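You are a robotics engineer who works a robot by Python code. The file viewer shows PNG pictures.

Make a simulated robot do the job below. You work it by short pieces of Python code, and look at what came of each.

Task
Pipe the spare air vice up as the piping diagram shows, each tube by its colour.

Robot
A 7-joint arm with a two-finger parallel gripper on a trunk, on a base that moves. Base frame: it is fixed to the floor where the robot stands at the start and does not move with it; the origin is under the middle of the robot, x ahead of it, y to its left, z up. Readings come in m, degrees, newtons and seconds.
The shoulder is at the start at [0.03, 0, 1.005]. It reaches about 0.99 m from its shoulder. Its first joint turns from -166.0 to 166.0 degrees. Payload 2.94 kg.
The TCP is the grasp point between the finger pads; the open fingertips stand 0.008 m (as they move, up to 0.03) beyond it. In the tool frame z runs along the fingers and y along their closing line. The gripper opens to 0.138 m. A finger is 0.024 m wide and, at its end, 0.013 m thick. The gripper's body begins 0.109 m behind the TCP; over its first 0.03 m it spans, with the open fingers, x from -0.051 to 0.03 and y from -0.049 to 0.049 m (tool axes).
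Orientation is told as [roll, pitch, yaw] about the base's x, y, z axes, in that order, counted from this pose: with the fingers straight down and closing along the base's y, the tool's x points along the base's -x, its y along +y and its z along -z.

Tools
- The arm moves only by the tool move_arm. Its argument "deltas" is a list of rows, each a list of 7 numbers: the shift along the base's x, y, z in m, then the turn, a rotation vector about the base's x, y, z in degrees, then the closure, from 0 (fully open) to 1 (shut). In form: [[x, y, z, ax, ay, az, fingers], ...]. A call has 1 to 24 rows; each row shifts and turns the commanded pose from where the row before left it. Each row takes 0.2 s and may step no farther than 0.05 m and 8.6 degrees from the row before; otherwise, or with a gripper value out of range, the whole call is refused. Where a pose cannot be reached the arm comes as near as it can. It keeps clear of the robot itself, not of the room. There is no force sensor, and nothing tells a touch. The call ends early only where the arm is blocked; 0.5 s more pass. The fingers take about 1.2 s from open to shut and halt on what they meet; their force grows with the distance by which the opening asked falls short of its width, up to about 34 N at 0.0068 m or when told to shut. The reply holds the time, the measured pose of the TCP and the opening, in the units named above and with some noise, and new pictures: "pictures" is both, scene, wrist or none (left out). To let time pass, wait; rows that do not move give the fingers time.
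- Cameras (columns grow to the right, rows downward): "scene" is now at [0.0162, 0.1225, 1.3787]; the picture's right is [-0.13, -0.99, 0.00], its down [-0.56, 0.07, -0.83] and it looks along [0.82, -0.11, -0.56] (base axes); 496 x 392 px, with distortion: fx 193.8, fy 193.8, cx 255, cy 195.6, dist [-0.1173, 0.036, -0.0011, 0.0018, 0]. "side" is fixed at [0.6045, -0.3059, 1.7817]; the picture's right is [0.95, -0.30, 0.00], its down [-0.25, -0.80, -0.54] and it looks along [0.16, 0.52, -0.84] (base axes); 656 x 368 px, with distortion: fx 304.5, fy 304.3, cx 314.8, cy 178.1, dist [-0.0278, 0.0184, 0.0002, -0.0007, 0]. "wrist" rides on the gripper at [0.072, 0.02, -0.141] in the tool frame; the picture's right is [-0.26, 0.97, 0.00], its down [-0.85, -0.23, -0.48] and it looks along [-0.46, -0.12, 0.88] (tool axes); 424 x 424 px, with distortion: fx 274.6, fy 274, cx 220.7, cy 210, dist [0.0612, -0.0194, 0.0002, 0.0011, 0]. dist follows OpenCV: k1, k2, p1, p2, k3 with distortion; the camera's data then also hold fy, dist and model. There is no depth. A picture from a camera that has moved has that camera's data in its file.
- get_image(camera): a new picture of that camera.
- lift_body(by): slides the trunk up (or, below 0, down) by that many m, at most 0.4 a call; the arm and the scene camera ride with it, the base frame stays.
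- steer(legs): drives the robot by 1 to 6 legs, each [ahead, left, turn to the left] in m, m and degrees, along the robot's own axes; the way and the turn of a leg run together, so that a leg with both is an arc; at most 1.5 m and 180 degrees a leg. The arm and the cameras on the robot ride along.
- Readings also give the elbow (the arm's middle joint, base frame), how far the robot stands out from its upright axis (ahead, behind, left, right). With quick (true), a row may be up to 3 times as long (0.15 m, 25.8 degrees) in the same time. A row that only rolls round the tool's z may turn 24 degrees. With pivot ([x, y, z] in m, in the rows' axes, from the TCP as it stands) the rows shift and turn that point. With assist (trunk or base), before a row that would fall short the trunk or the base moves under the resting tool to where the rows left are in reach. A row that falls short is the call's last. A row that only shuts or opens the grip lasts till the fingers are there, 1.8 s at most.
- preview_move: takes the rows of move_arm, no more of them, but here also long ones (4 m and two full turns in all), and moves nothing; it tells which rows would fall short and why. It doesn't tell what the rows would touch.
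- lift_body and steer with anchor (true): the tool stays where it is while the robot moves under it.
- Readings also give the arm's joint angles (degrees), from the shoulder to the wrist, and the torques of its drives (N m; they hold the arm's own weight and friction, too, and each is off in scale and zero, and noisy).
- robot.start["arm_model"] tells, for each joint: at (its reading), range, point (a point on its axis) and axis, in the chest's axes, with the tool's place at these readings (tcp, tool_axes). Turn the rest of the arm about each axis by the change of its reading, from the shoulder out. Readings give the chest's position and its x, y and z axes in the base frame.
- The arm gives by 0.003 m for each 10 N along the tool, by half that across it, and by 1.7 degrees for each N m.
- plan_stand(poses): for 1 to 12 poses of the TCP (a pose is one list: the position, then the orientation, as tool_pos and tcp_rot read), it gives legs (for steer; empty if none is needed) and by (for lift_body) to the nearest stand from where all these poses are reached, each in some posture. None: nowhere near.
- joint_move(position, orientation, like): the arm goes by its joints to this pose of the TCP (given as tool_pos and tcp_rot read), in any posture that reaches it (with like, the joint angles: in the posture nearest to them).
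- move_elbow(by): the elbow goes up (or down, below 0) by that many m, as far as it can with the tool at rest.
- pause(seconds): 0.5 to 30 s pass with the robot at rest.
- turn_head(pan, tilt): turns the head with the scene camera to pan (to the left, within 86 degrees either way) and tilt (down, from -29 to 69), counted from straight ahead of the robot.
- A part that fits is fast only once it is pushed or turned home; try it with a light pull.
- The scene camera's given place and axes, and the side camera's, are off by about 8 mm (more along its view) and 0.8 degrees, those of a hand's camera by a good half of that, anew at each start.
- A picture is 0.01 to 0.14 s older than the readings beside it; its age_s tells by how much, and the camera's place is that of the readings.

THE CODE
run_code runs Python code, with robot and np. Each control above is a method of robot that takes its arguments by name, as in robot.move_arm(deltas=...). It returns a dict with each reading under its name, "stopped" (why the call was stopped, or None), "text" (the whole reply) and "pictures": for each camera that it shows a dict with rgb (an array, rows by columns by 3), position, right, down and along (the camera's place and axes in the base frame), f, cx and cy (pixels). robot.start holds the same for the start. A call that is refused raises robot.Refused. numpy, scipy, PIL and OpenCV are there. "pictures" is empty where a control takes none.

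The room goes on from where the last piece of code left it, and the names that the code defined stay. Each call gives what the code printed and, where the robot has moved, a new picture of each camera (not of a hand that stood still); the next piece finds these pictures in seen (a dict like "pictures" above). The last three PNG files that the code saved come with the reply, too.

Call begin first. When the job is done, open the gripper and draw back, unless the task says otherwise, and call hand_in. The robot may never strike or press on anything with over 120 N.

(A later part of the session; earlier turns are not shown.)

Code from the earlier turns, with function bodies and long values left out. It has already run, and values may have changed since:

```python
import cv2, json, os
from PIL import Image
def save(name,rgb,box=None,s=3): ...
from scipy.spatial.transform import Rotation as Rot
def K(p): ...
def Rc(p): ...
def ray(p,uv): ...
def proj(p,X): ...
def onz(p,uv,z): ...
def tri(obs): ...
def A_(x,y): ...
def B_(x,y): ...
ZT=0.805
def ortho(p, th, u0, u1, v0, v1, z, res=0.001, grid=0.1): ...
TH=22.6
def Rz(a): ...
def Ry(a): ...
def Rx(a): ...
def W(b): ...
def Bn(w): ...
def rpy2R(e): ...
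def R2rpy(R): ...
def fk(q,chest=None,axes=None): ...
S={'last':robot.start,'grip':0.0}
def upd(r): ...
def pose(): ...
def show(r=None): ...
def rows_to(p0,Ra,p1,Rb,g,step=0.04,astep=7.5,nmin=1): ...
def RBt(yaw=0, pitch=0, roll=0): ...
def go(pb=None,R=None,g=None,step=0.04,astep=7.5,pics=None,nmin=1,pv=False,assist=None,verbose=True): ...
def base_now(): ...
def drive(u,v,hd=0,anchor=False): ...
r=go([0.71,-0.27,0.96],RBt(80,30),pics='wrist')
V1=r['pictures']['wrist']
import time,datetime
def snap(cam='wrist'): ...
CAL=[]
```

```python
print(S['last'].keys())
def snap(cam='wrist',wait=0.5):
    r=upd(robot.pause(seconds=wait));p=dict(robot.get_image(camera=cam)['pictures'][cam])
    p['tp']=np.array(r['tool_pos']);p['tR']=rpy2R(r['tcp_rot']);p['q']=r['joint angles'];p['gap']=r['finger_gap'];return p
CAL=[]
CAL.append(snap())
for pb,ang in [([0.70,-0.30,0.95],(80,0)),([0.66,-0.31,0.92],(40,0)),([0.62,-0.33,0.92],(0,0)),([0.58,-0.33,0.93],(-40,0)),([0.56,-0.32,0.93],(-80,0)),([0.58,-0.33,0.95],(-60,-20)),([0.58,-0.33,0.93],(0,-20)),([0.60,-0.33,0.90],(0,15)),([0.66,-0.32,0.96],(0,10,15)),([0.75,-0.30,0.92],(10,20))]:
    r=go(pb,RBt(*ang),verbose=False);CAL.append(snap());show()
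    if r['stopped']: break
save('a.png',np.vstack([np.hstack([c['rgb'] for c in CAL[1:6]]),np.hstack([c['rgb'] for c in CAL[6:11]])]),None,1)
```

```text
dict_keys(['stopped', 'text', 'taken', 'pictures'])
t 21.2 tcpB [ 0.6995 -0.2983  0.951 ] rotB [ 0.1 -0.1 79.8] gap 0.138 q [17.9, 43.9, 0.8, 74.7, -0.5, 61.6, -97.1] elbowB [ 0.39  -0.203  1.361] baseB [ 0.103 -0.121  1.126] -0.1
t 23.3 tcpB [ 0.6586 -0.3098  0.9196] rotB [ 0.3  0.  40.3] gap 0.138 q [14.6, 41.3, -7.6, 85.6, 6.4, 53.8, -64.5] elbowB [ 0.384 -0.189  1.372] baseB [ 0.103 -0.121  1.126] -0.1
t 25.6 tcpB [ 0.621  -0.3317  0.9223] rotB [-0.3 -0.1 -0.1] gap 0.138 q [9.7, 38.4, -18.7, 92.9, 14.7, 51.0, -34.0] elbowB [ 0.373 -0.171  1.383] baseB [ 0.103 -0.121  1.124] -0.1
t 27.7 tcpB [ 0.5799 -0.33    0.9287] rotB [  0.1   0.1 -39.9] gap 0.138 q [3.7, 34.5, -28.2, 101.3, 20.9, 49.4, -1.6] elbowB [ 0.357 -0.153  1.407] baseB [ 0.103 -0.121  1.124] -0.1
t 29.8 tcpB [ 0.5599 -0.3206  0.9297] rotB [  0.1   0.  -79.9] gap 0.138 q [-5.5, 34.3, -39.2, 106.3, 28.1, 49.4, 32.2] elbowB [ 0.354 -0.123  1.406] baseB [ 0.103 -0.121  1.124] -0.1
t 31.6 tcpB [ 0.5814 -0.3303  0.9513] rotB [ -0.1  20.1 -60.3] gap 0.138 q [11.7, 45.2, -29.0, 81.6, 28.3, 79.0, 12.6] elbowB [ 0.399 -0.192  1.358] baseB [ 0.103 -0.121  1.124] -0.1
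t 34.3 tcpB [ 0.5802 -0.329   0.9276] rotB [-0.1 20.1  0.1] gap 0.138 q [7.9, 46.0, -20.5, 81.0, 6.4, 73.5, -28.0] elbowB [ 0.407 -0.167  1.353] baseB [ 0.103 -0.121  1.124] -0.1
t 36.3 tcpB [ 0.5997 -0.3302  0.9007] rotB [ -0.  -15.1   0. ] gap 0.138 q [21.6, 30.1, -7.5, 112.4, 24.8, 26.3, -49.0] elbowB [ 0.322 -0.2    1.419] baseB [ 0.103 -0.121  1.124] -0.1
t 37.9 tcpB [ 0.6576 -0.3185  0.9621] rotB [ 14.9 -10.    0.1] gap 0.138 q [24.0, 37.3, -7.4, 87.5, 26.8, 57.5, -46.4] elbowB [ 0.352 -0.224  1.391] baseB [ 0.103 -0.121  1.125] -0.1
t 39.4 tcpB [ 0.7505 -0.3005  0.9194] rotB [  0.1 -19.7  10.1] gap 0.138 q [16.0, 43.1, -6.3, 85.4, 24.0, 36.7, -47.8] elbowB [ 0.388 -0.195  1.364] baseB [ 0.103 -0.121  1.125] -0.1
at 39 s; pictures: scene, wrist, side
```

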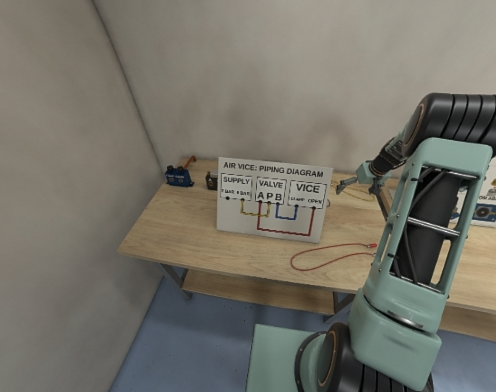

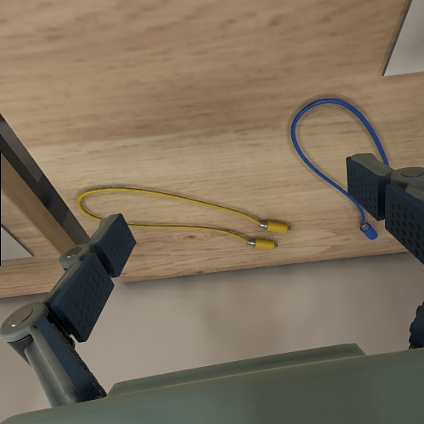

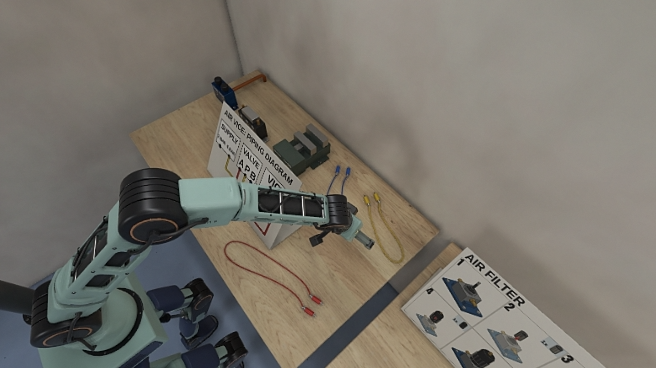

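View /workdir/runs/start0/a.png

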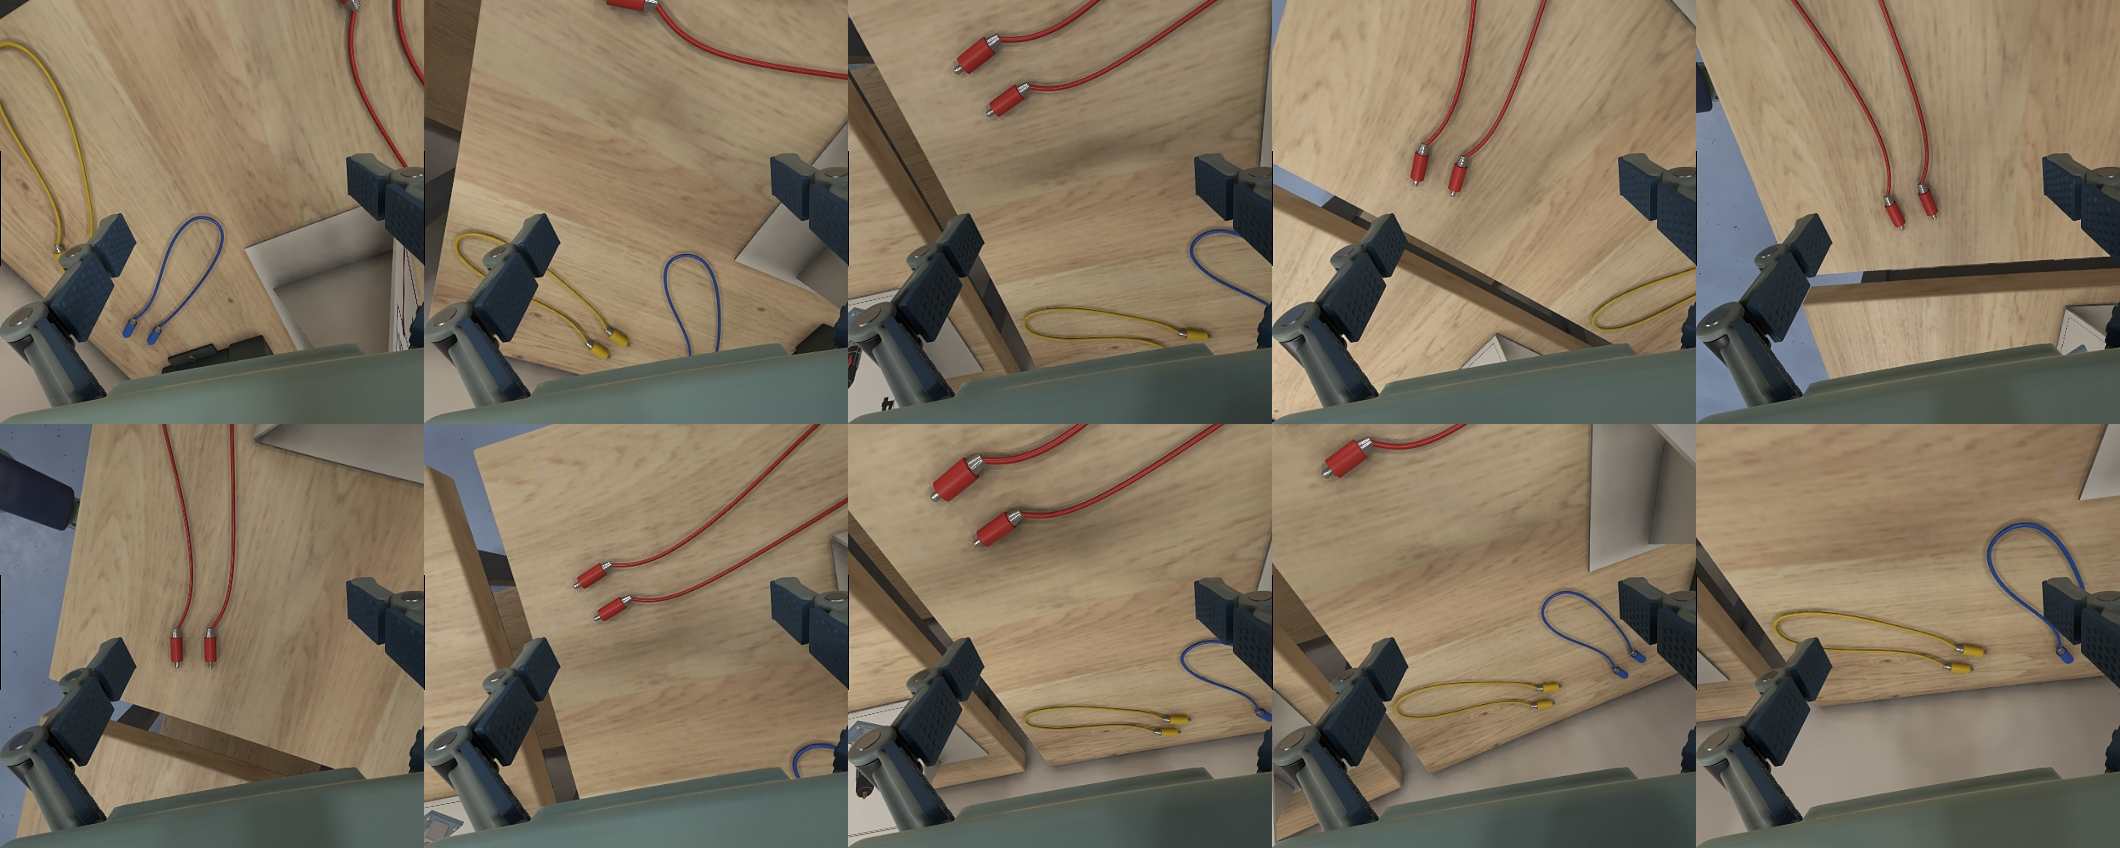

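```python
from scipy.optimize import least_squares
import itertools
def corr(p,x):
    q=dict(p);R=Rc(p);R2=R@Rot.from_rotvec(x[3:6]).as_matrix()
    q['position']=np.array(p['position'])+R@x[:3];q['right'],q['down'],q['along']=R2.T;return q
def rays(p,uvs):
    n=cv2.undistortPointsIter(np.array(uvs,float).reshape(-1,1,2),K(p),np.array(p['dist'],float),None,None,(3,50,1e-9))[:,0]
    d=np.c_[n,np.ones(len(n))]@Rc(p).T;return np.array(p['position'],float),d
def onzs(p,uvs,z):
    o,d=rays(p,uvs);return o+d*((z-o[2])/d[:,2])[:,None]
gm=np.full((424,424),255,np.uint8)
cv2.fillPoly(gm,[np.array([(0,300),(55,240),(120,205),(145,245),(90,345),(112,375),(360,335),(400,340),(405,270),(340,205),(338,145),(424,150),(424,424),(0,424)])],0);gm[:,:4]=0
res=0.0008;U0,U1,V0,V1_=0.40,1.02,-0.46,-0.02
def rect(p,z):
    g=cv2.cvtColor(p['rgb'],cv2.COLOR_RGB2GRAY).astype('f4')
    hsv=cv2.cvtColor(p['rgb'],cv2.COLOR_RGB2HSV)
    m=((hsv[...,0]>8)&(hsv[...,0]<25)&(hsv[...,1]>45)&(hsv[...,1]<135)&(hsv[...,2]>90)).astype('u1')*255
    m=cv2.erode(cv2.morphologyEx(m,cv2.MORPH_CLOSE,np.ones((2,2))),np.ones((9,9)))&gm
    q=dict(p);q['rgb']=np.dstack([g,m.astype('f4'),g])
    o=ortho(q,TH,U0,U1,V0,V1_,z,res,0)
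    g=o[...,0];m=o[...,1]>250
    g=cv2.GaussianBlur(g,(0,0),1.0)-cv2.GaussianBlur(g,(0,0),5)
    return g,m
def px2w(x,y,z): return W([U1-y*res,V1_-x*res,z])
def match(x,z,S_=10):
    cs=[corr(c,x) for c in CAL];rs=[rect(c,z) for c in cs];M=[];h=22
    for i,j in itertools.combinations(range(len(cs)),2):
        (g1,m1),(g2,m2)=rs[i],rs[j]
        for y in range(h+S_,g1.shape[0]-h-S_,24):
            for xx in range(h+S_,g1.shape[1]-h-S_,24):
                if not(m1[y-h:y+h+1,xx-h:xx+h+1].all() and m2[y-h:y+h+1,xx-h:xx+h+1].all()): continue
                c=cv2.matchTemplate(g2[y-h-S_:y+h+S_+1,xx-h-S_:xx+h+S_+1],g1[y-h:y+h+1,xx-h:xx+h+1],cv2.TM_CCOEFF_NORMED)
                _,mx,_,(a,b)=cv2.minMaxLoc(c)
                if mx<0.7 or a in(0,2*S_) or b in(0,2*S_): continue
                da=(c[b,a-1]-c[b,a+1])/(2*(c[b,a-1]-2*mx+c[b,a+1]));db=(c[b-1,a]-c[b+1,a])/(2*(c[b-1,a]-2*mx+c[b+1,a]))
                M.append((i,j,*proj(cs[i],px2w(xx,y,z))[0],*proj(cs[j],px2w(xx+a-S_+da,y+b-S_+db,z))[0]))
    return np.array(M)
def resid(y,M):
    cs=[corr(c,y) for c in CAL];A=np.zeros((len(M),3));B=A.copy()
    for i,c in enumerate(cs):
        k=M[:,0]==i
        if k.any(): A[k]=onzs(c,M[k,2:4],y[6])
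        k=M[:,1]==i
        if k.any(): B[k]=onzs(c,M[k,4:6],y[6])
    return (A-B)[:,:2].ravel()*1000
y=np.r_[np.zeros(6),ZT]
for it,S_ in enumerate([16,8,5]):
    M=match(y,y[6],S_)
    o=least_squares(resid,y,args=(M,),loss='soft_l1',f_scale=0.5,x_scale=0.001);y=o.x
    print(len(M),y[:3]*1000,np.degrees(y[3:6]),y[6],np.median(abs(o.fun)),np.median(abs(resid(np.r_[np.zeros(6),ZT],M))))
print([int(((M[:,0]==i)|(M[:,1]==i)).sum()) for i in range(len(CAL))])
```

```text
3126 [-9.4295 -2.5862 -6.2816] [-0.4129  0.5227 -0.1316] 0.7966243945226095 0.44309383754365106 2.32048459241415
3816 [-9.4402 -2.7862 -6.3511] [-0.4486  0.5233 -0.1416] 0.7965785512120913 0.4418250536040169 2.346865110745111
3715 [-9.4568 -2.7827 -6.3037] [-0.4465  0.5263 -0.1428] 0.7965667455176093 0.44686674881868127 2.359091798515456
[367, 745, 838, 853, 645, 450, 589, 647, 896, 904, 496]
at 39 s; pictures: none, as the robot has not moved
```

```python
XC=y[:6].copy();ZT=y[6]
def T2W(p,X): return p['tp']+np.atleast_2d(X)@p['tR'].T
c=CAL[7]
pts=np.array([[sx*0.012,sy*0.069,0.008] for sy in(-1,1) for sx in (1,-1)])
print(proj(c,T2W(c,pts)));print(proj(corr(c,XC),T2W(c,pts)))
print('cam in tool',c['tR'].T@(corr(c,XC)['position']-c['tp']))
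def grip(g,n=1):
    S['grip']=g;r=upd(robot.move_arm(deltas=[[0,0,0,0,0,0,float(g)]]*n));return r
go([0.66,-0.32,0.95],RBt(0,0))
FG=[]
for g in [0,0.5,0.75,0.88,1.0]:
    grip(g);FG.append(snap());print(g,FG[-1]['gap'])
def crop(p,box,s,marks=None,grid=0):
    im=np.array(Image.fromarray(p['rgb']).crop(box).resize((int((box[2]-box[0])*s),int((box[3]-box[1])*s)),Image.BICUBIC))
    if grid:
        for x in range(int(np.ceil(box[0]/grid)*grid),box[2],grid):
            X=int((x+.5-box[0])*s);cv2.line(im,(X,0),(X,8),(0,255,0),1);cv2.putText(im,str(x),(X-12,20),0,.4,(0,255,0),1)
        for y_ in range(int(np.ceil(box[1]/grid)*grid),box[3],grid):
            Y=int((y_+.5-box[1])*s);cv2.line(im,(0,Y),(8,Y),(0,255,0),1);cv2.putText(im,str(y_),(10,Y+4),0,.4,(0,255,0),1)
    for m in (marks or []):
        pts_,col=m[0],m[1]
        pp=[(int(round((u+.5-box[0])*s*16)),int(round((v+.5-box[1])*s*16))) for u,v in np.atleast_2d(pts_)]
        if len(m)>2: cv2.polylines(im,[np.array(pp)],m[2]=='c',col,1,cv2.LINE_AA,4)
        else:
            for q in pp: cv2.circle(im,q,32,col,-1,cv2.LINE_AA,4)
    return im
def put(name,im): Image.fromarray(im).save(name)
put('a.png',crop(FG[0],(80,130,400,300),5,[(proj(corr(FG[0],XC),T2W(FG[0],pts)),(255,0,0)),(proj(FG[0],T2W(FG[0],pts)),(0,255,255))],20))
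put('b.png',np.hstack([crop(f,(130,110,350,380),2.2,None,20) for f in FG[1:]]))
```

```text
[[107.2753 213.2447]
 [123.9053 244.0643]
 [335.9995 156.0208]
 [338.7699 194.1354]]
[[123.519  215.0964]
 [138.4687 244.6589]
 [345.3121 161.2307]
 [346.9812 197.4373]]
cam in tool [ 0.0812  0.0124 -0.1451]
t 40.4 tcpB [ 0.6637 -0.321   0.9481] rotB [-0.1 -0.8 -0.3] gap 0.138 q [8.8, 40.4, -17.9, 83.7, 13.9, 57.3, -30.0] elbowB [ 0.385 -0.168  1.379] baseB [ 0.103 -0.121  1.125] -0.1
0 0.138
0.5 0.0688
0.75 0.0347
0.88 0.0168
1.0 0.0
at 46 s; pictures: scene, wrist, side, a.png, b.png
```

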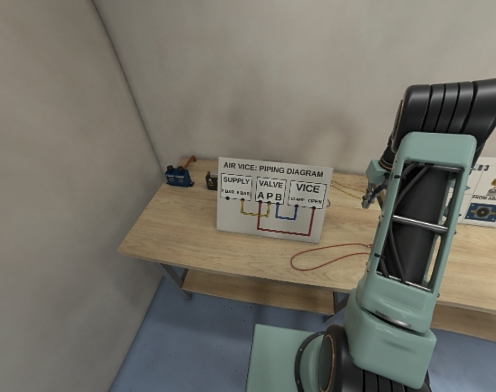

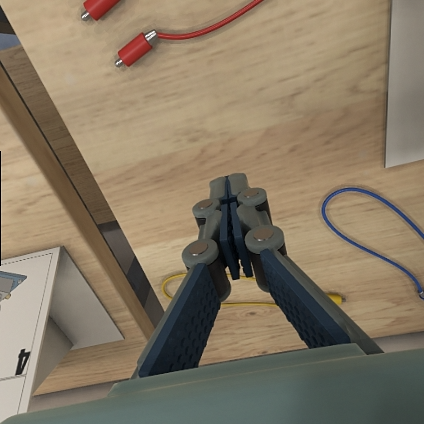

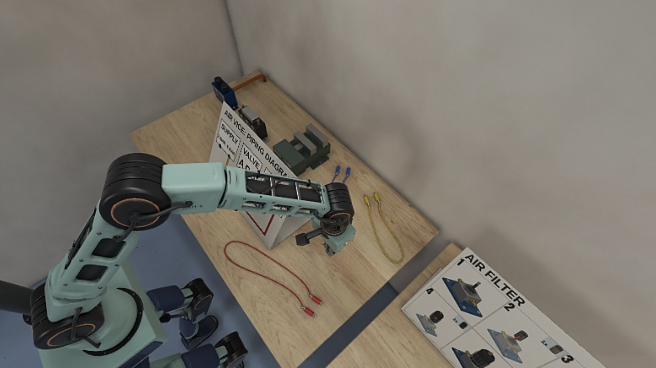

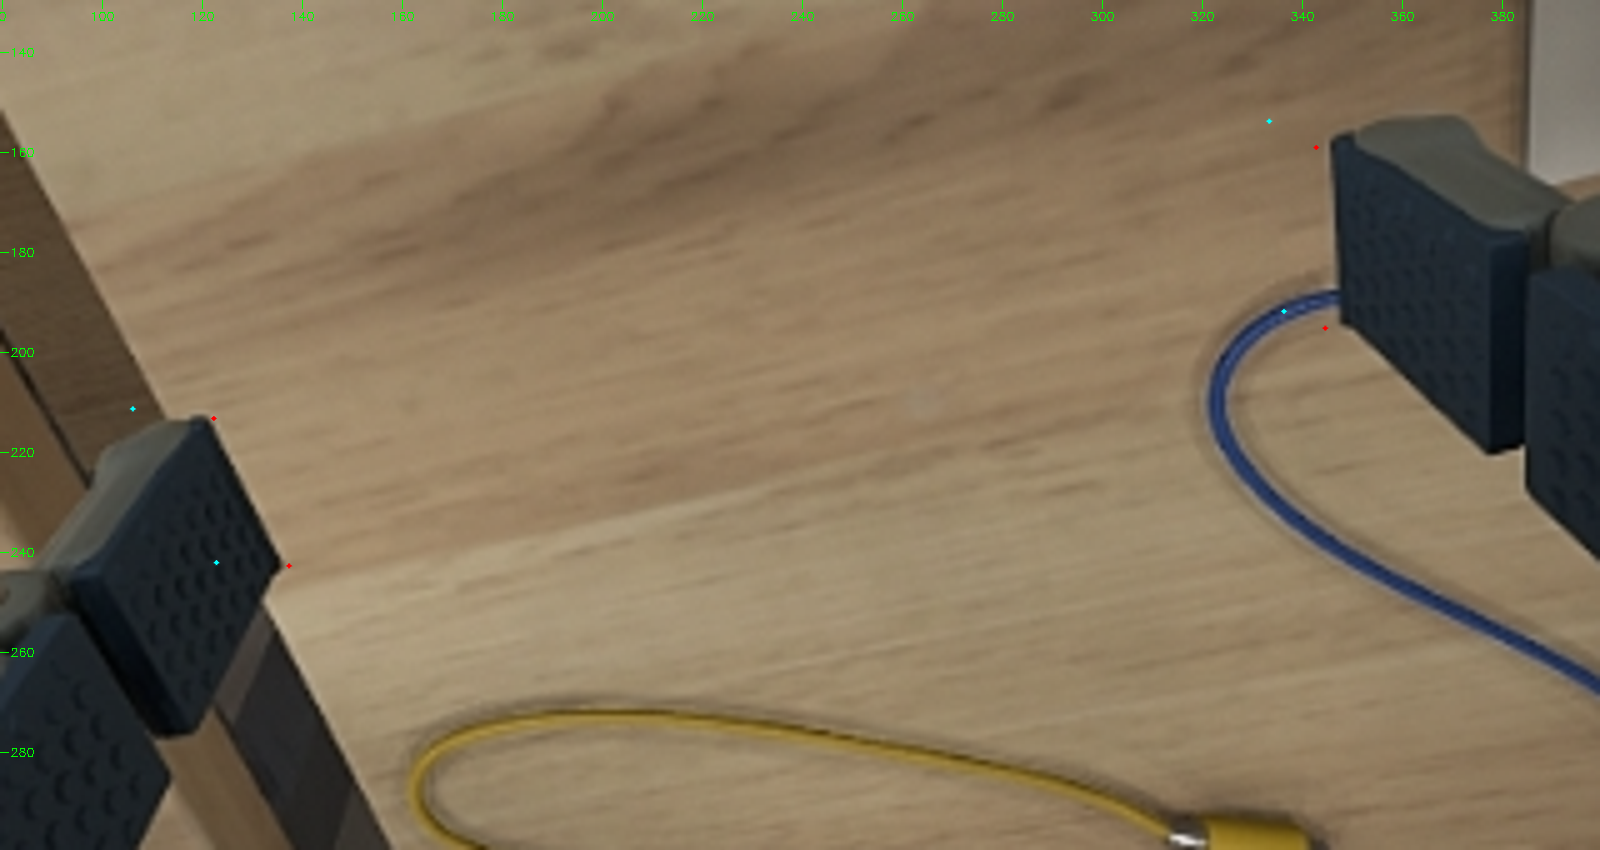

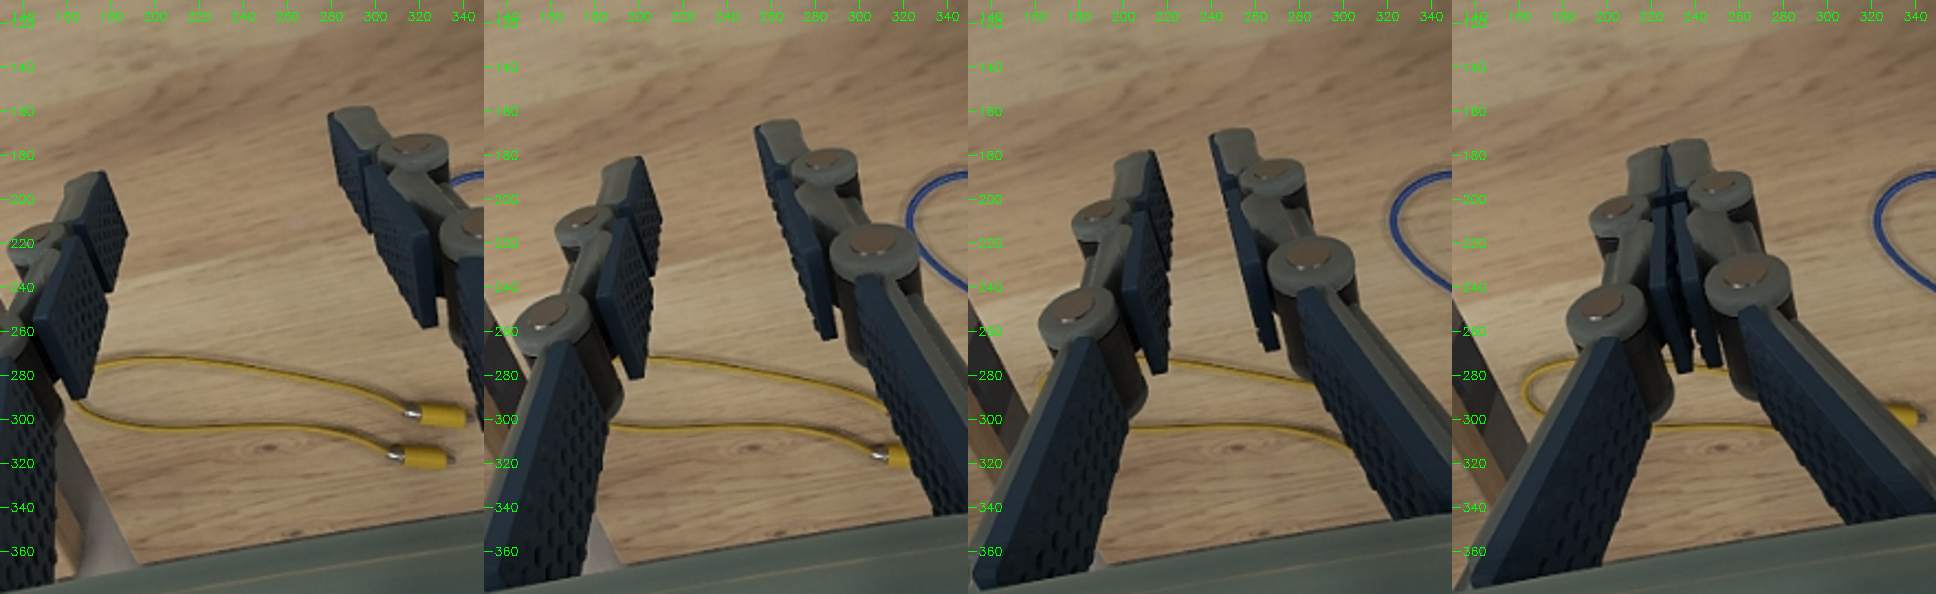

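```python
allp=CAL+FG
ct=np.array([c['tR'].T@(c['position']-c['tp']) for c in allp]);print(ct.mean(0),ct.std(0))
rr=Rot.from_matrix([c['tR'].T@Rc(c) for c in allp]);Rm=rr.mean();print(np.degrees((Rm.inv()*rr).as_rotvec()).std(0))
print(np.array([c['tp'] for c in FG]));print(np.array([c['position'] for c in FG]));print(np.array([R2rpy(c['tR']) for c in FG]));print(np.array([c['along'] for c in FG]))
NOM=dict(CAL[0]);NOM['position']=ct.mean(0);NOM['right'],NOM['down'],NOM['along']=Rm.as_matrix().T
TC=corr(NOM,XC)  # camera in the tool frame
def onx(p,uv,x):
    o,d=ray(p,uv);return o+d*(x-o[0])/d[0]
for gap,uvs in [(0.138,[(120.8,212.6),(345.3,156.7)]),(0.0688,[(176.8,187.7),(279,160.9)]),(0.0347,[(200.4,180.9),(252.7,167.2)]),(0.0168,[(213.6,178.1),(239.5,170.9)]),(0,[(226.3,176.3)])]:
    print(gap,[onx(TC,uv,0.012) for uv in uvs])
print([onx(TC,uv,-0.012) for uv in [(135.5,242.5),(347.5,194)]])
```

```text
[ 0.0727  0.0201 -0.1417] [0.0008 0.0008 0.0006]
[0.0873 0.0738 0.1155]
[[ 0.736  -0.0414  0.9478]
 [ 0.736  -0.0414  0.9478]
 [ 0.736  -0.0414  0.9478]
 [ 0.7361 -0.0414  0.9478]
 [ 0.7361 -0.0414  0.9478]]
[[ 0.6597 -0.05    1.0893]
 [ 0.6597 -0.05    1.0893]
 [ 0.6597 -0.05    1.0893]
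 [ 0.6597 -0.05    1.0893]
 [ 0.6597 -0.05    1.0893]]
[[-0.1 -0.4 22.4]
 [-0.1 -0.4 22.4]
 [-0.1 -0.4 22.4]
 [-0.1 -0.4 22.4]
 [-0.1 -0.4 22.4]]
[[ 0.48    0.0613 -0.8751]
 [ 0.4801  0.0613 -0.8751]
 [ 0.4801  0.0613 -0.8751]
 [ 0.4801  0.0613 -0.8751]
 [ 0.4801  0.0613 -0.8751]]
0.138 [array([ 0.012 , -0.0711,  0.0098]), array([0.012 , 0.0707, 0.011 ])]
0.0688 [array([ 0.012 , -0.0358,  0.0287]), array([0.012 , 0.0359, 0.0308])]
0.0347 [array([ 0.012 , -0.0188,  0.0304]), array([0.012 , 0.0181, 0.0314])]
0.0168 [array([ 0.012 , -0.0093,  0.0295]), array([0.012 , 0.0089, 0.0308])]
0 [array([ 0.012 , -0.0004,  0.027 ])]
[array([-0.012 , -0.0711,  0.0092]), array([-0.012 ,  0.0704,  0.0092])]
at 46 s; pictures: none, as the robot has not moved
```

```python
def fromtool(c):
    q=dict(c);q['position']=c['tp']+c['tR']@NOM['position'];q['right'],q['down'],q['along']=(c['tR']@Rc(NOM)).T;return q
CAL0=list(CAL)
CAL=[fromtool(c) for c in CAL0]
o=least_squares(resid,y,args=(M,),loss='soft_l1',f_scale=0.5,x_scale=0.001);print(o.x[:3]*1000,np.degrees(o.x[3:6]),o.x[6],np.median(abs(o.fun)))
CAL=CAL0
for c in allp[:12]: print((c['tR'].T@(c['position']-c['tp'])-NOM['position'])*1000, np.degrees(Rot.from_matrix(Rc(NOM).T@c['tR'].T@Rc(c)).as_rotvec()))
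# per-view pose corrections
def resid2(v):
    A=np.zeros((len(M),3));B=A.copy()
    for i,c in enumerate(CAL):
        c=corr(corr(c,v[:6]),v[7+6*i:13+6*i])
        k=M[:,0]==i
        if k.any(): A[k]=onzs(c,M[k,2:4],v[6])
        k=M[:,1]==i
        if k.any(): B[k]=onzs(c,M[k,4:6],v[6])
    pr=v[7:].reshape(-1,6)/np.array([.0005]*3+[.002]*3)
    return np.r_[(A-B)[:,:2].ravel()*1000,pr.ravel()*0.7]
o=least_squares(resid2,np.r_[y,np.zeros(66)],loss='soft_l1',f_scale=0.5,x_scale=0.001)
print(o.x[:3]*1000,np.degrees(o.x[3:6]),o.x[6],np.median(abs(o.fun)));print(o.x[7:].reshape(-1,6)*[1000,1000,1000,57.3,57.3,57.3])
```

```text
[-9.014  -1.6024 -5.0066] [-0.1345  0.2911  0.0515] 0.796737165461008 0.540920233383757
[-0.9096 -0.5635  0.0521] [0.1187 0.074  0.0096]
[-0.1392 -1.2359 -0.2312] [-0.0766  0.0955 -0.0089]
[-0.5842  0.0918 -0.4331] [ 0.0054 -0.0399  0.1284]
[-0.291  -0.0012  0.6289] [ 0.0665  0.1612 -0.0314]
[-1.1224 -1.7903  0.5194] [ 0.0038 -0.006   0.1581]
[ 0.9282  0.3802 -0.7015] [ 0.1259 -0.0986  0.0368]
[ 1.0933 -0.3352  0.5915] [ 0.0111 -0.1301 -0.3638]
[ 0.8359 -0.0511  0.8163] [ 0.0518 -0.0536 -0.0643]
[ 0.6493  0.7592 -0.1361] [-0.0102 -0.1066 -0.1432]
[ 0.3988 -1.0592 -0.4584] [0.1768 0.0617 0.0195]
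[-1.7895  0.0935  1.2822] [0.0128 0.0129 0.0182]
[ 0.1491  0.7271 -0.3857] [-0.0931  0.0062  0.0485]
[-8.176  -1.2278 -6.5532] [-0.3328  0.3802 -0.1561] 0.7992272469070056 0.06477377368047099
[[-0.0818  0.1757 -0.0798 -0.0558  0.0188  0.0175]
 [ 0.2751 -0.091  -0.432   0.052  -0.0939 -0.0304]
 [-0.3946  0.3322  0.3025  0.0444 -0.0059 -0.1005]
 [ 0.2197 -0.0689  0.5835 -0.0186 -0.0416  0.0345]
 [ 0.7321 -0.5752 -0.5672  0.0545  0.0094 -0.006 ]
 [-0.2338  0.3816  0.2941 -0.0071 -0.0039  0.0033]
 [ 0.1013 -0.0529  0.3273  0.0661 -0.0145  0.0796]
 [-0.2222  0.161  -0.9361 -0.0043  0.0298 -0.0497]
 [-0.5257  0.5032 -0.1168 -0.0216  0.1391  0.1295]
 [ 1.2245 -0.4204  0.892  -0.052   0.0273  0.0045]
 [-0.1549 -0.6762 -0.3128 -0.0453 -0.0315 -0.0494]]
at 46 s; pictures: none, as the robot has not moved
```

```python
V_=o.x.copy();XC=V_[:6].copy();ZT=0.7995
TC=corr(NOM,XC);print(TC['position'])
for gap,uvs in [(0.138,[(120.8,212.6),(345.3,156.7)]),(0.0688,[(176.8,187.7),(279,160.9)]),(0.0347,[(200.4,180.9),(252.7,167.2)]),(0.0168,[(213.6,178.1),(239.5,170.9)]),(0,[(226.3,176.3)])]:
    print(gap,[onx(TC,uv,0.012) for uv in uvs])
CC=[corr(corr(c,XC),V_[7+6*i:13+6*i]) for i,c in enumerate(CAL)]
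def fix(c):
    a=fromtool(c);q=dict(c)
    q['position']=(a['position']+c['position'])/2
    q['right'],q['down'],q['along']=Rot.from_matrix([Rc(a),Rc(c)]).mean().as_matrix().T
    q['tR']=Rc(q)@Rc(NOM).T;q['tp']=q['position']-q['tR']@NOM['position']
    return corr(q,XC)
def wsnap(wait=0.5): return fix(snap('wrist',wait))
def omap(p,u0,u1,v0,v1,z,res=0.0002,grid=0.01):
    im=ortho(p,TH,u0,u1,v0,v1,z,res,0)
    for u in np.arange(np.ceil(u0/grid)*grid,u1,grid):
        yy=int(round((u1-u)/res));cv2.line(im,(0,yy),(10,yy),(0,255,0),1);cv2.putText(im,'%.2f'%u,(12,yy+4),0,.4,(0,255,0),1)
        for v in np.arange(np.ceil(v0/grid)*grid,v1,grid):
            cv2.circle(im,(int(round((v1-v)/res)),yy),1,(0,255,255),-1)
    for v in np.arange(np.ceil(v0/grid)*grid,v1,grid):
        xx=int(round((v1-v)/res));cv2.line(im,(xx,0),(xx,10),(0,255,0),1);cv2.putText(im,'%.2f'%v,(xx-18,22),0,.4,(0,255,0),1)
    return im
put('a.png',np.hstack([omap(CC[i],0.50,0.60,-0.42,-0.32,ZT+0.008) for i in (8,3,6)]))
put('b.png',crop(CC[8],(70,10,220,140),8,None,10))
```

```text
[ 0.0789  0.0134 -0.1468]
0.138 [array([ 0.012 , -0.0692,  0.0065]), array([0.012 , 0.0703, 0.0075])]
0.0688 [array([ 0.012 , -0.0345,  0.0252]), array([0.012 , 0.036 , 0.0271])]
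0.0347 [array([ 0.012 , -0.0178,  0.0268]), array([0.012 , 0.0186, 0.0278])]
0.0168 [array([ 0.012 , -0.0085,  0.0259]), array([0.012 , 0.0095, 0.0271])]
0 [array([0.012 , 0.0003, 0.0234])]
at 46 s; pictures: a.png, b.png
```

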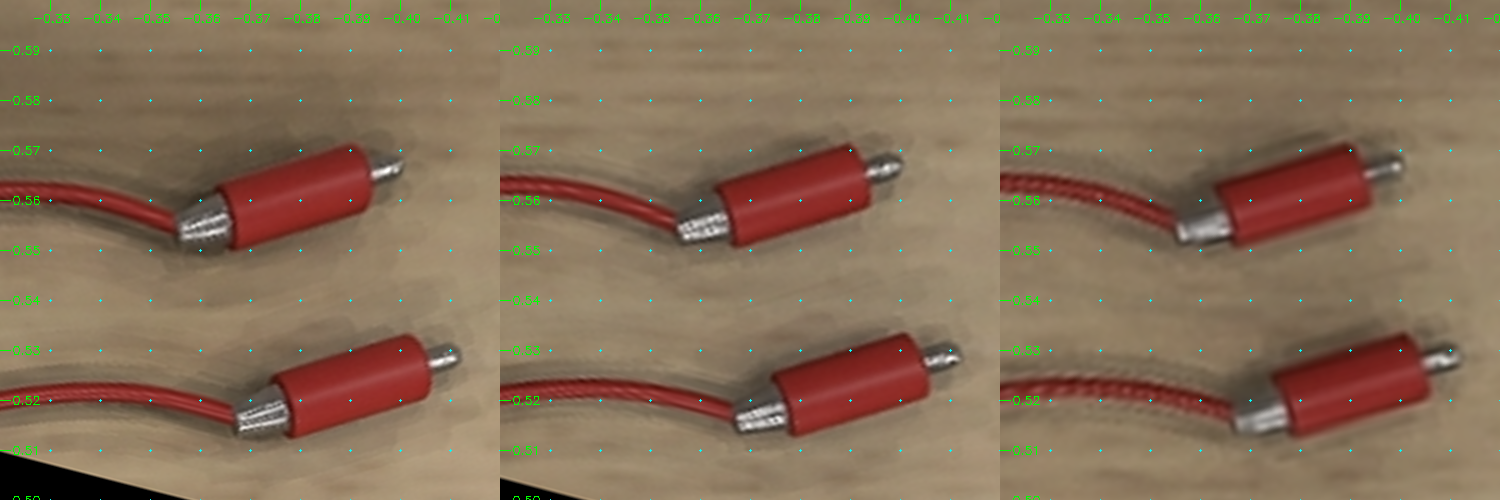

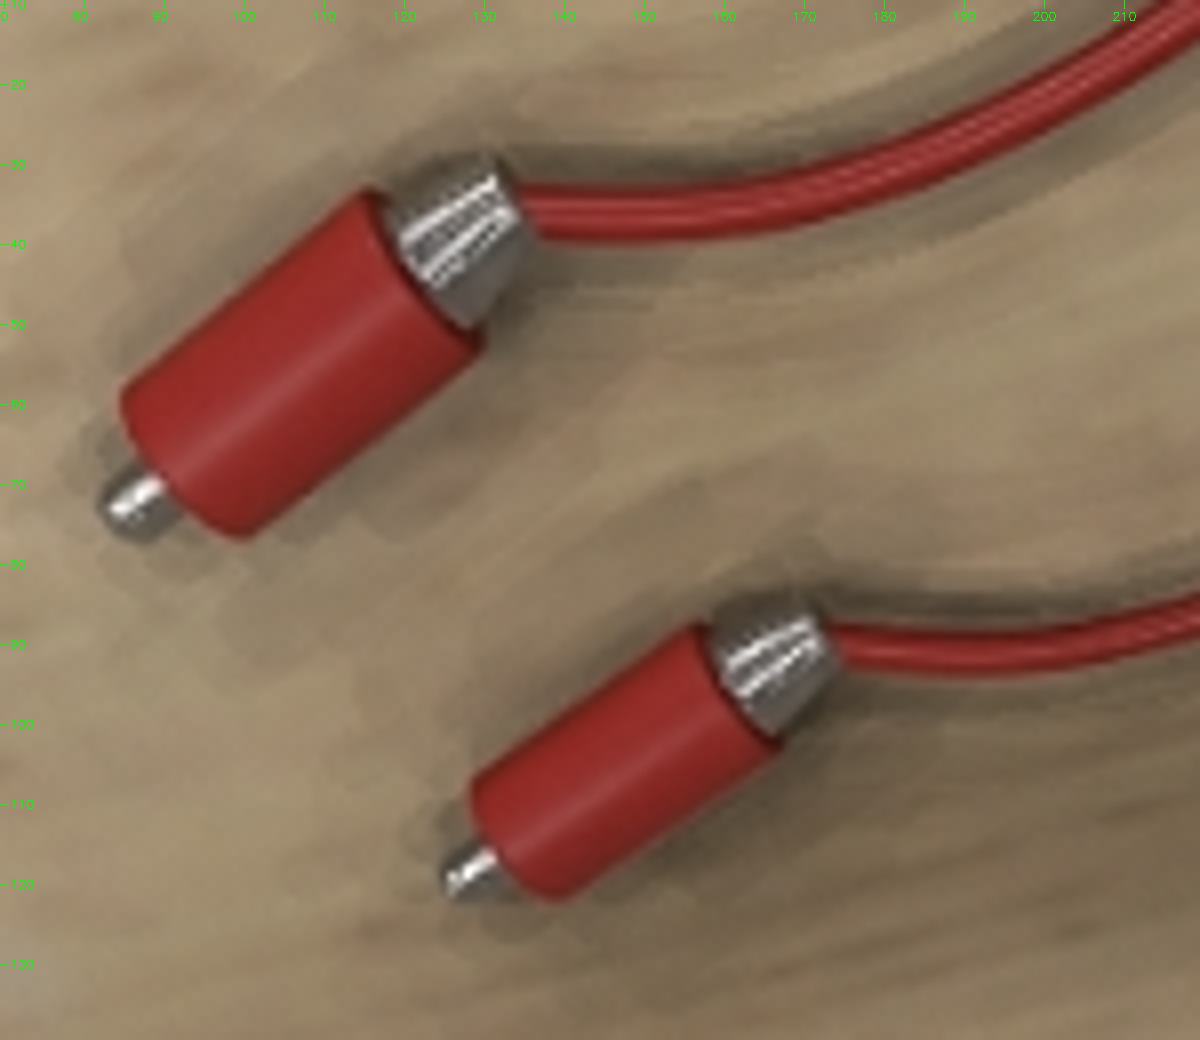

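```python
grip(0)
go([0.68,-0.32,1.17],RBt(0,0))
go([0.74,-0.12,1.16],RBt(45,0));G1=wsnap()
r=go([0.76,0.05,1.15],RBt(0,-15));G2=wsnap()
put('a.png',np.hstack([crop(G1,(0,0,424,424),2.2,None,40),crop(G2,(0,0,424,424),2.2,None,40)]))
```

```text
t 49.4 tcpB [ 0.6758 -0.3201  1.1742] rotB [ 0.   0.3 -0.2] gap 0.1376 q [10.7, 35.7, -18.6, 53.5, 10.7, 92.4, -25.6] elbowB [ 0.36  -0.175  1.4  ] baseB [ 0.103 -0.121  1.125] -0.1
t 51.4 tcpB [ 0.7405 -0.1175  1.1571] rotB [ 0.1 -0.2 45.3] gap 0.1371 q [-4.2, 41.4, -9.5, 45.4, 6.5, 93.5, -47.9] elbowB [ 0.392 -0.105  1.375] baseB [ 0.103 -0.121  1.126] -0.1
t 52.9 tcpB [ 0.7462 -0.0521  1.1557] rotB [ 1.2  5.6 27.8] gap 0.1378 q [-7.4, 59.6, -6.4, 11.2, 4.8, 114.9, -22.2] elbowB [ 0.454 -0.08   1.277] baseB [ 0.103 -0.121  1.126] -0.1
at 53 s; pictures: scene, wrist, side, a.png
```

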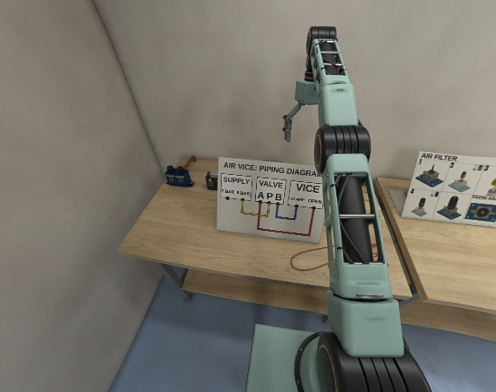

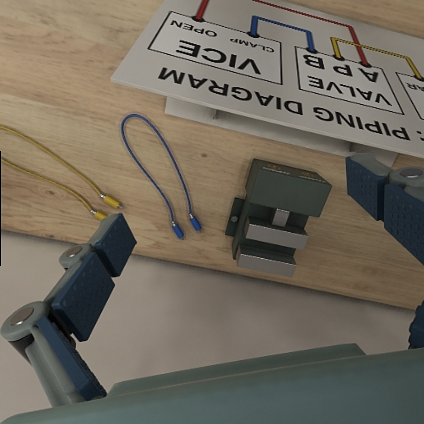

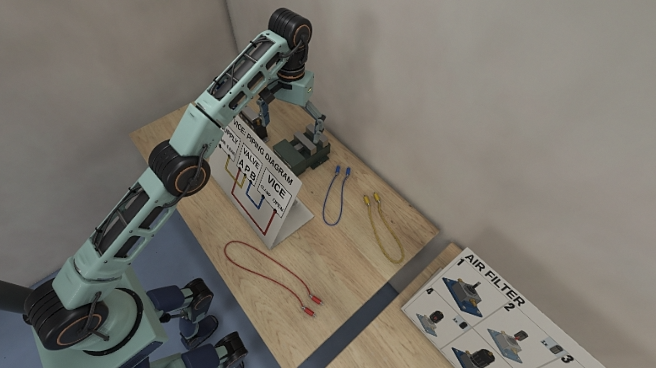

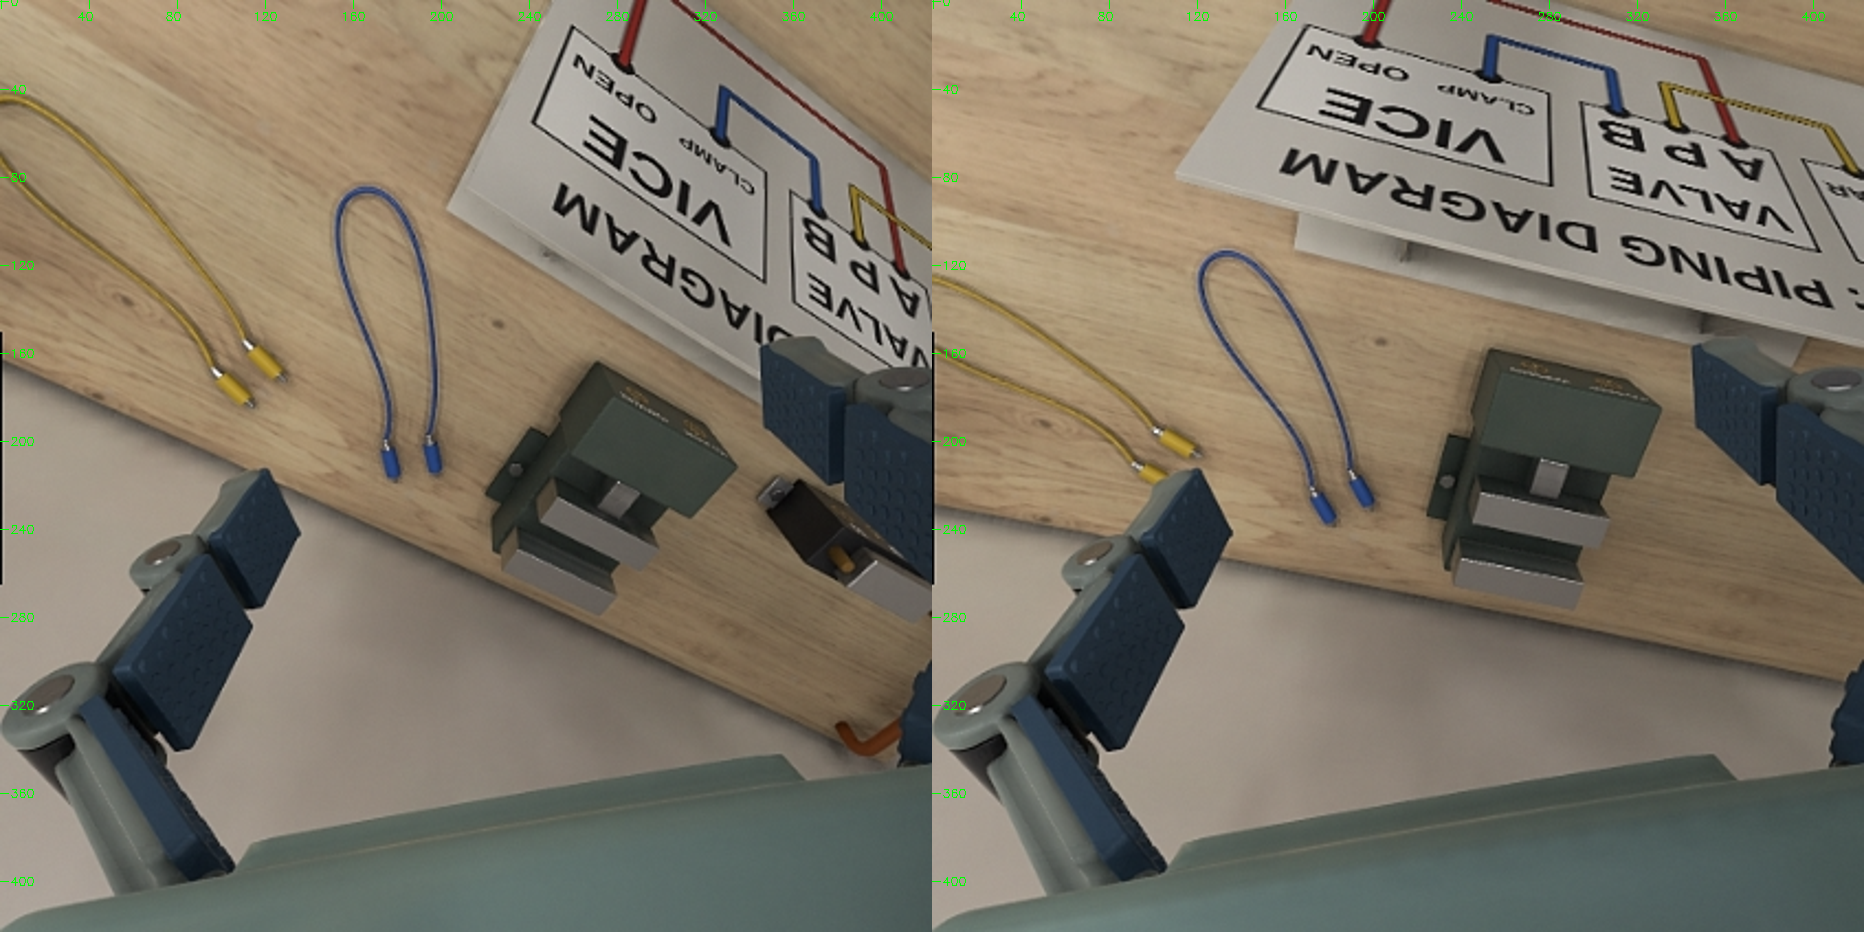

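```python
print(S['last']['text'][:300])
def g1(x,y): return (x/2.2-.5,y/2.2-.5)
def g2(x,y): return ((x-932.8)/2.2-.5,y/2.2-.5)
def v1(x,y): return (423.5-x/2.5,423.5-y/2.5)
C0=CC[0]
print('foot front right',Bn(onz(C0,v1(66,857),ZT)),'back right',Bn(onz(C0,v1(492,687),ZT)),Bn(onz(G2,g2(1295,248),ZT+.002)),'back left',Bn(onz(G2,g2(1795,366),ZT+.002)),Bn(onz(C0,v1(333,420),ZT+.002)))
print('gusset r',Bn(onz(C0,v1(425,602),ZT+.003)),Bn(onz(C0,v1(103,714),ZT+.003)),'l',Bn(onz(C0,v1(342,452),ZT+.003)),Bn(onz(G2,g2(1700,334),ZT+.003)))
X,e=tri([(G2,g2(1176,177)),(G1,g1(447,208))]);print('top right',Bn(X),e)
for n,a,b,c in [('vice top front right',g1(612,398),g2(1487,383),v1(438,420)),('vice top front left',g1(738,467),g2(1662,408),v1(391,363)),('vice bottom front right',g1(598,362),g2(1488,350),v1(457,513))]:
    X,e=tri([(G1,a),(G2,b),(C0,c)]);print(n,Bn(X),e)
put('a.png',np.hstack([crop(G1,(250,155,350,235),8,None,10),crop(G2,(240,145,340,225),8,None,10)]))
put('b.png',crop(C0,(215,215,315,325),9,None,10)[::-1,::-1])
```

```text
time_s: 53.4
tool_pos: [0.7086, 0.2386, 1.1553]
tcp_rot: [1.5, 5.7, 50.5]
finger_gap: 0.1378
joint angles: [-7.3, 59.6, -6.3, 11.3, 4.8, 114.9, -22.3]
joint torques: [0.25, -24.56, -0.3, -6.52, 0.01, 0.18, 0.01]
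elbow: [0.45, 0.1008, 1.277]
trunk travel left (down, up): [-0.345, 0.108]
robot x, y, h
foot front right [ 0.5442 -0.1562  0.7995] back right [ 0.7372 -0.1576  0.7995] [ 0.7364 -0.1609  0.8015] back left [0.7379 0.2622 0.8015] [0.7356 0.2676 0.8015]
gusset r [ 0.7275 -0.0746  0.8025] [ 0.5525 -0.0734  0.8025] l [0.7276 0.1803 0.8025] [0.7294 0.1748 0.8025]
top right [ 0.7005 -0.1617  1.0642] [0.0044, 0.0044]
vice top front right [0.7818 0.0058 0.8806] [0.0044, 0.008, 0.0058]
vice top front left [0.7784 0.1297 0.8846] [0.0002, 0.0003, 0.0001]
vice bottom front right [0.7783 0.0092 0.8062] [0.0015, 0.0016, 0.0006]
at 53 s; pictures: a.png, b.png
```

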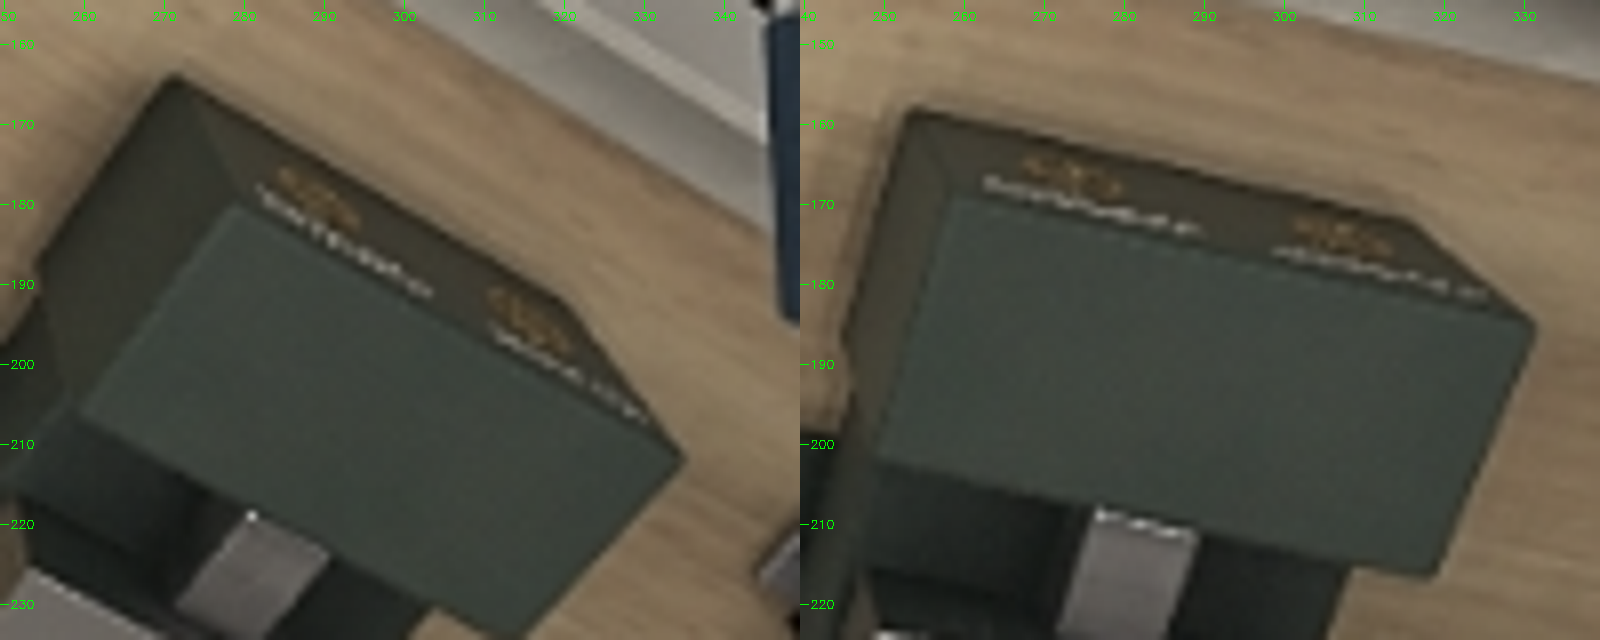

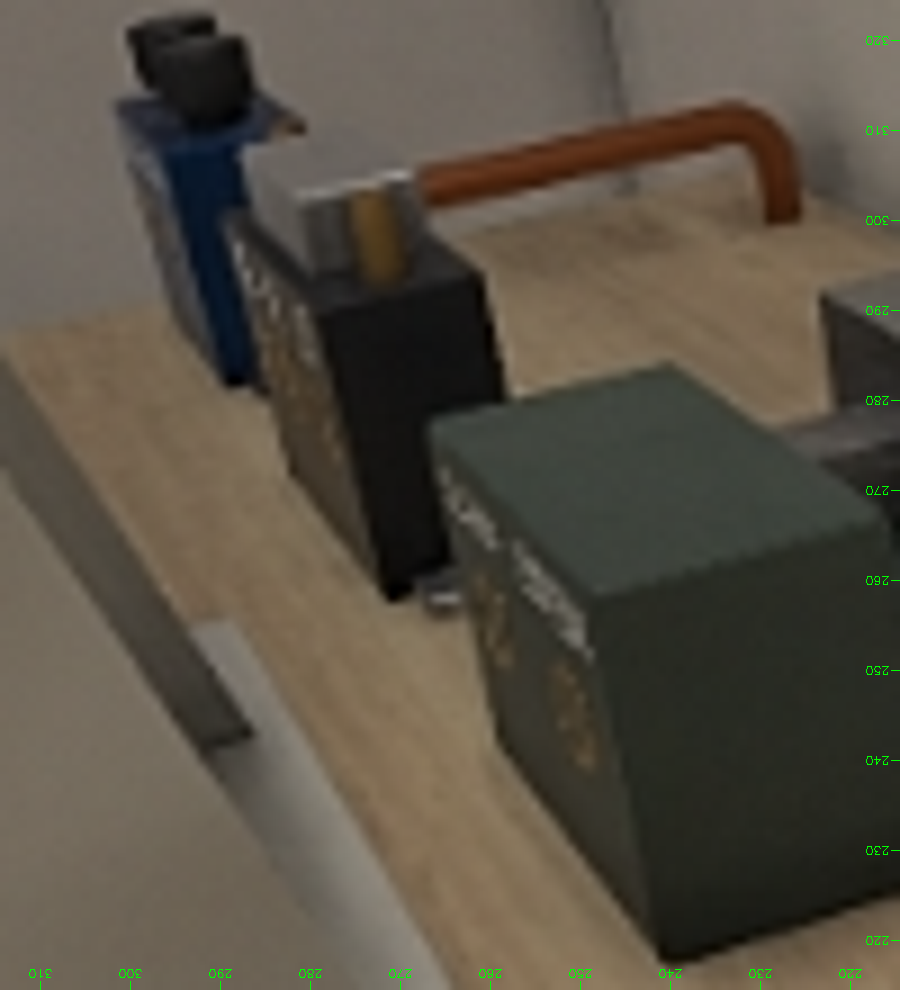

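```python
def sync(wait=0.5):
    c=wsnap(wait);S['cmd']=(c['tp'].copy(),c['tR'].copy());return c
def go(pb=None,R=None,g=None,step=0.04,astep=7.5,nmin=1,pv=False,verbose=True,d=None):
    p0,Ra=S['cmd']
    p1=W(pb) if pb is not None else p0
    if d is not None: p1=p1+W(d)
    Rb=R if R is not None else Ra
    gg=S['grip'] if g is None else g
    rows=rows_to(p0,Ra,p1,Rb,gg,step,astep,nmin)
    if len(rows)<=24: t=robot.preview_move(deltas=rows)['text']
    else: t=robot.preview_move(deltas=rows_to(p0,Ra,p1,Rb,gg,10,1000,20))['text']
    if pv: print(t);return
    if not t.startswith('every row is in reach'): raise RuntimeError('not moved: '+t)
    S['grip']=gg
    for i in range(0,len(rows),24):
        r=upd(robot.move_arm(deltas=rows[i:i+24]))
        if r['stopped']: break
    S['cmd']=(p1,Rb)
    pm,Rm_=pose();e=np.linalg.norm(pm-p1);ea=np.degrees(Rot.from_matrix(Rm_@Rb.T).magnitude())
    if verbose: show()
    if r['stopped'] or e>0.012 or ea>3:
        print(r['text']);sync();raise RuntimeError('fell short %.4f %.1f'%(e,ea))
    return r
sync()
go([0.66,-0.30,1.15],RBt(40,0))
go([0.60,-0.30,0.98],RBt(90,15),g=1.0)
go([0.575,-0.215,0.87],RBt(90,30))
c=wsnap();put('a.png',crop(c,(0,0,424,424),2.4,None,20))
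```

```text
t 55.9 tcpB [ 0.6618 -0.3005  1.1496] rotB [ 0.3 -0.2 39.6] gap 0.1378 q [11.2, 30.7, -12.8, 65.1, 6.8, 85.1, -62.7] elbowB [ 0.337 -0.168  1.419] baseB [ 0.103 -0.121  1.126] -0.1
t 57.8 tcpB [ 0.6017 -0.3014  0.979 ] rotB [ -0.2 -15.   89.8] gap 0.0 q [27.9, 33.0, -0.2, 90.8, 15.0, 64.1, -125.6] elbowB [ 0.327 -0.226  1.412] baseB [ 0.103 -0.121  1.125] -0.1
t 59.0 tcpB [ 0.5775 -0.218   0.8719] rotB [  0.3 -29.9  89.5] gap 0.0 q [33.5, 42.8, 7.9, 101.1, 26.3, 53.8, -135.7] elbowB [ 0.359 -0.266  1.368] baseB [ 0.103 -0.121  1.126] -0.1
at 59 s; pictures: scene, wrist, side, a.png
```

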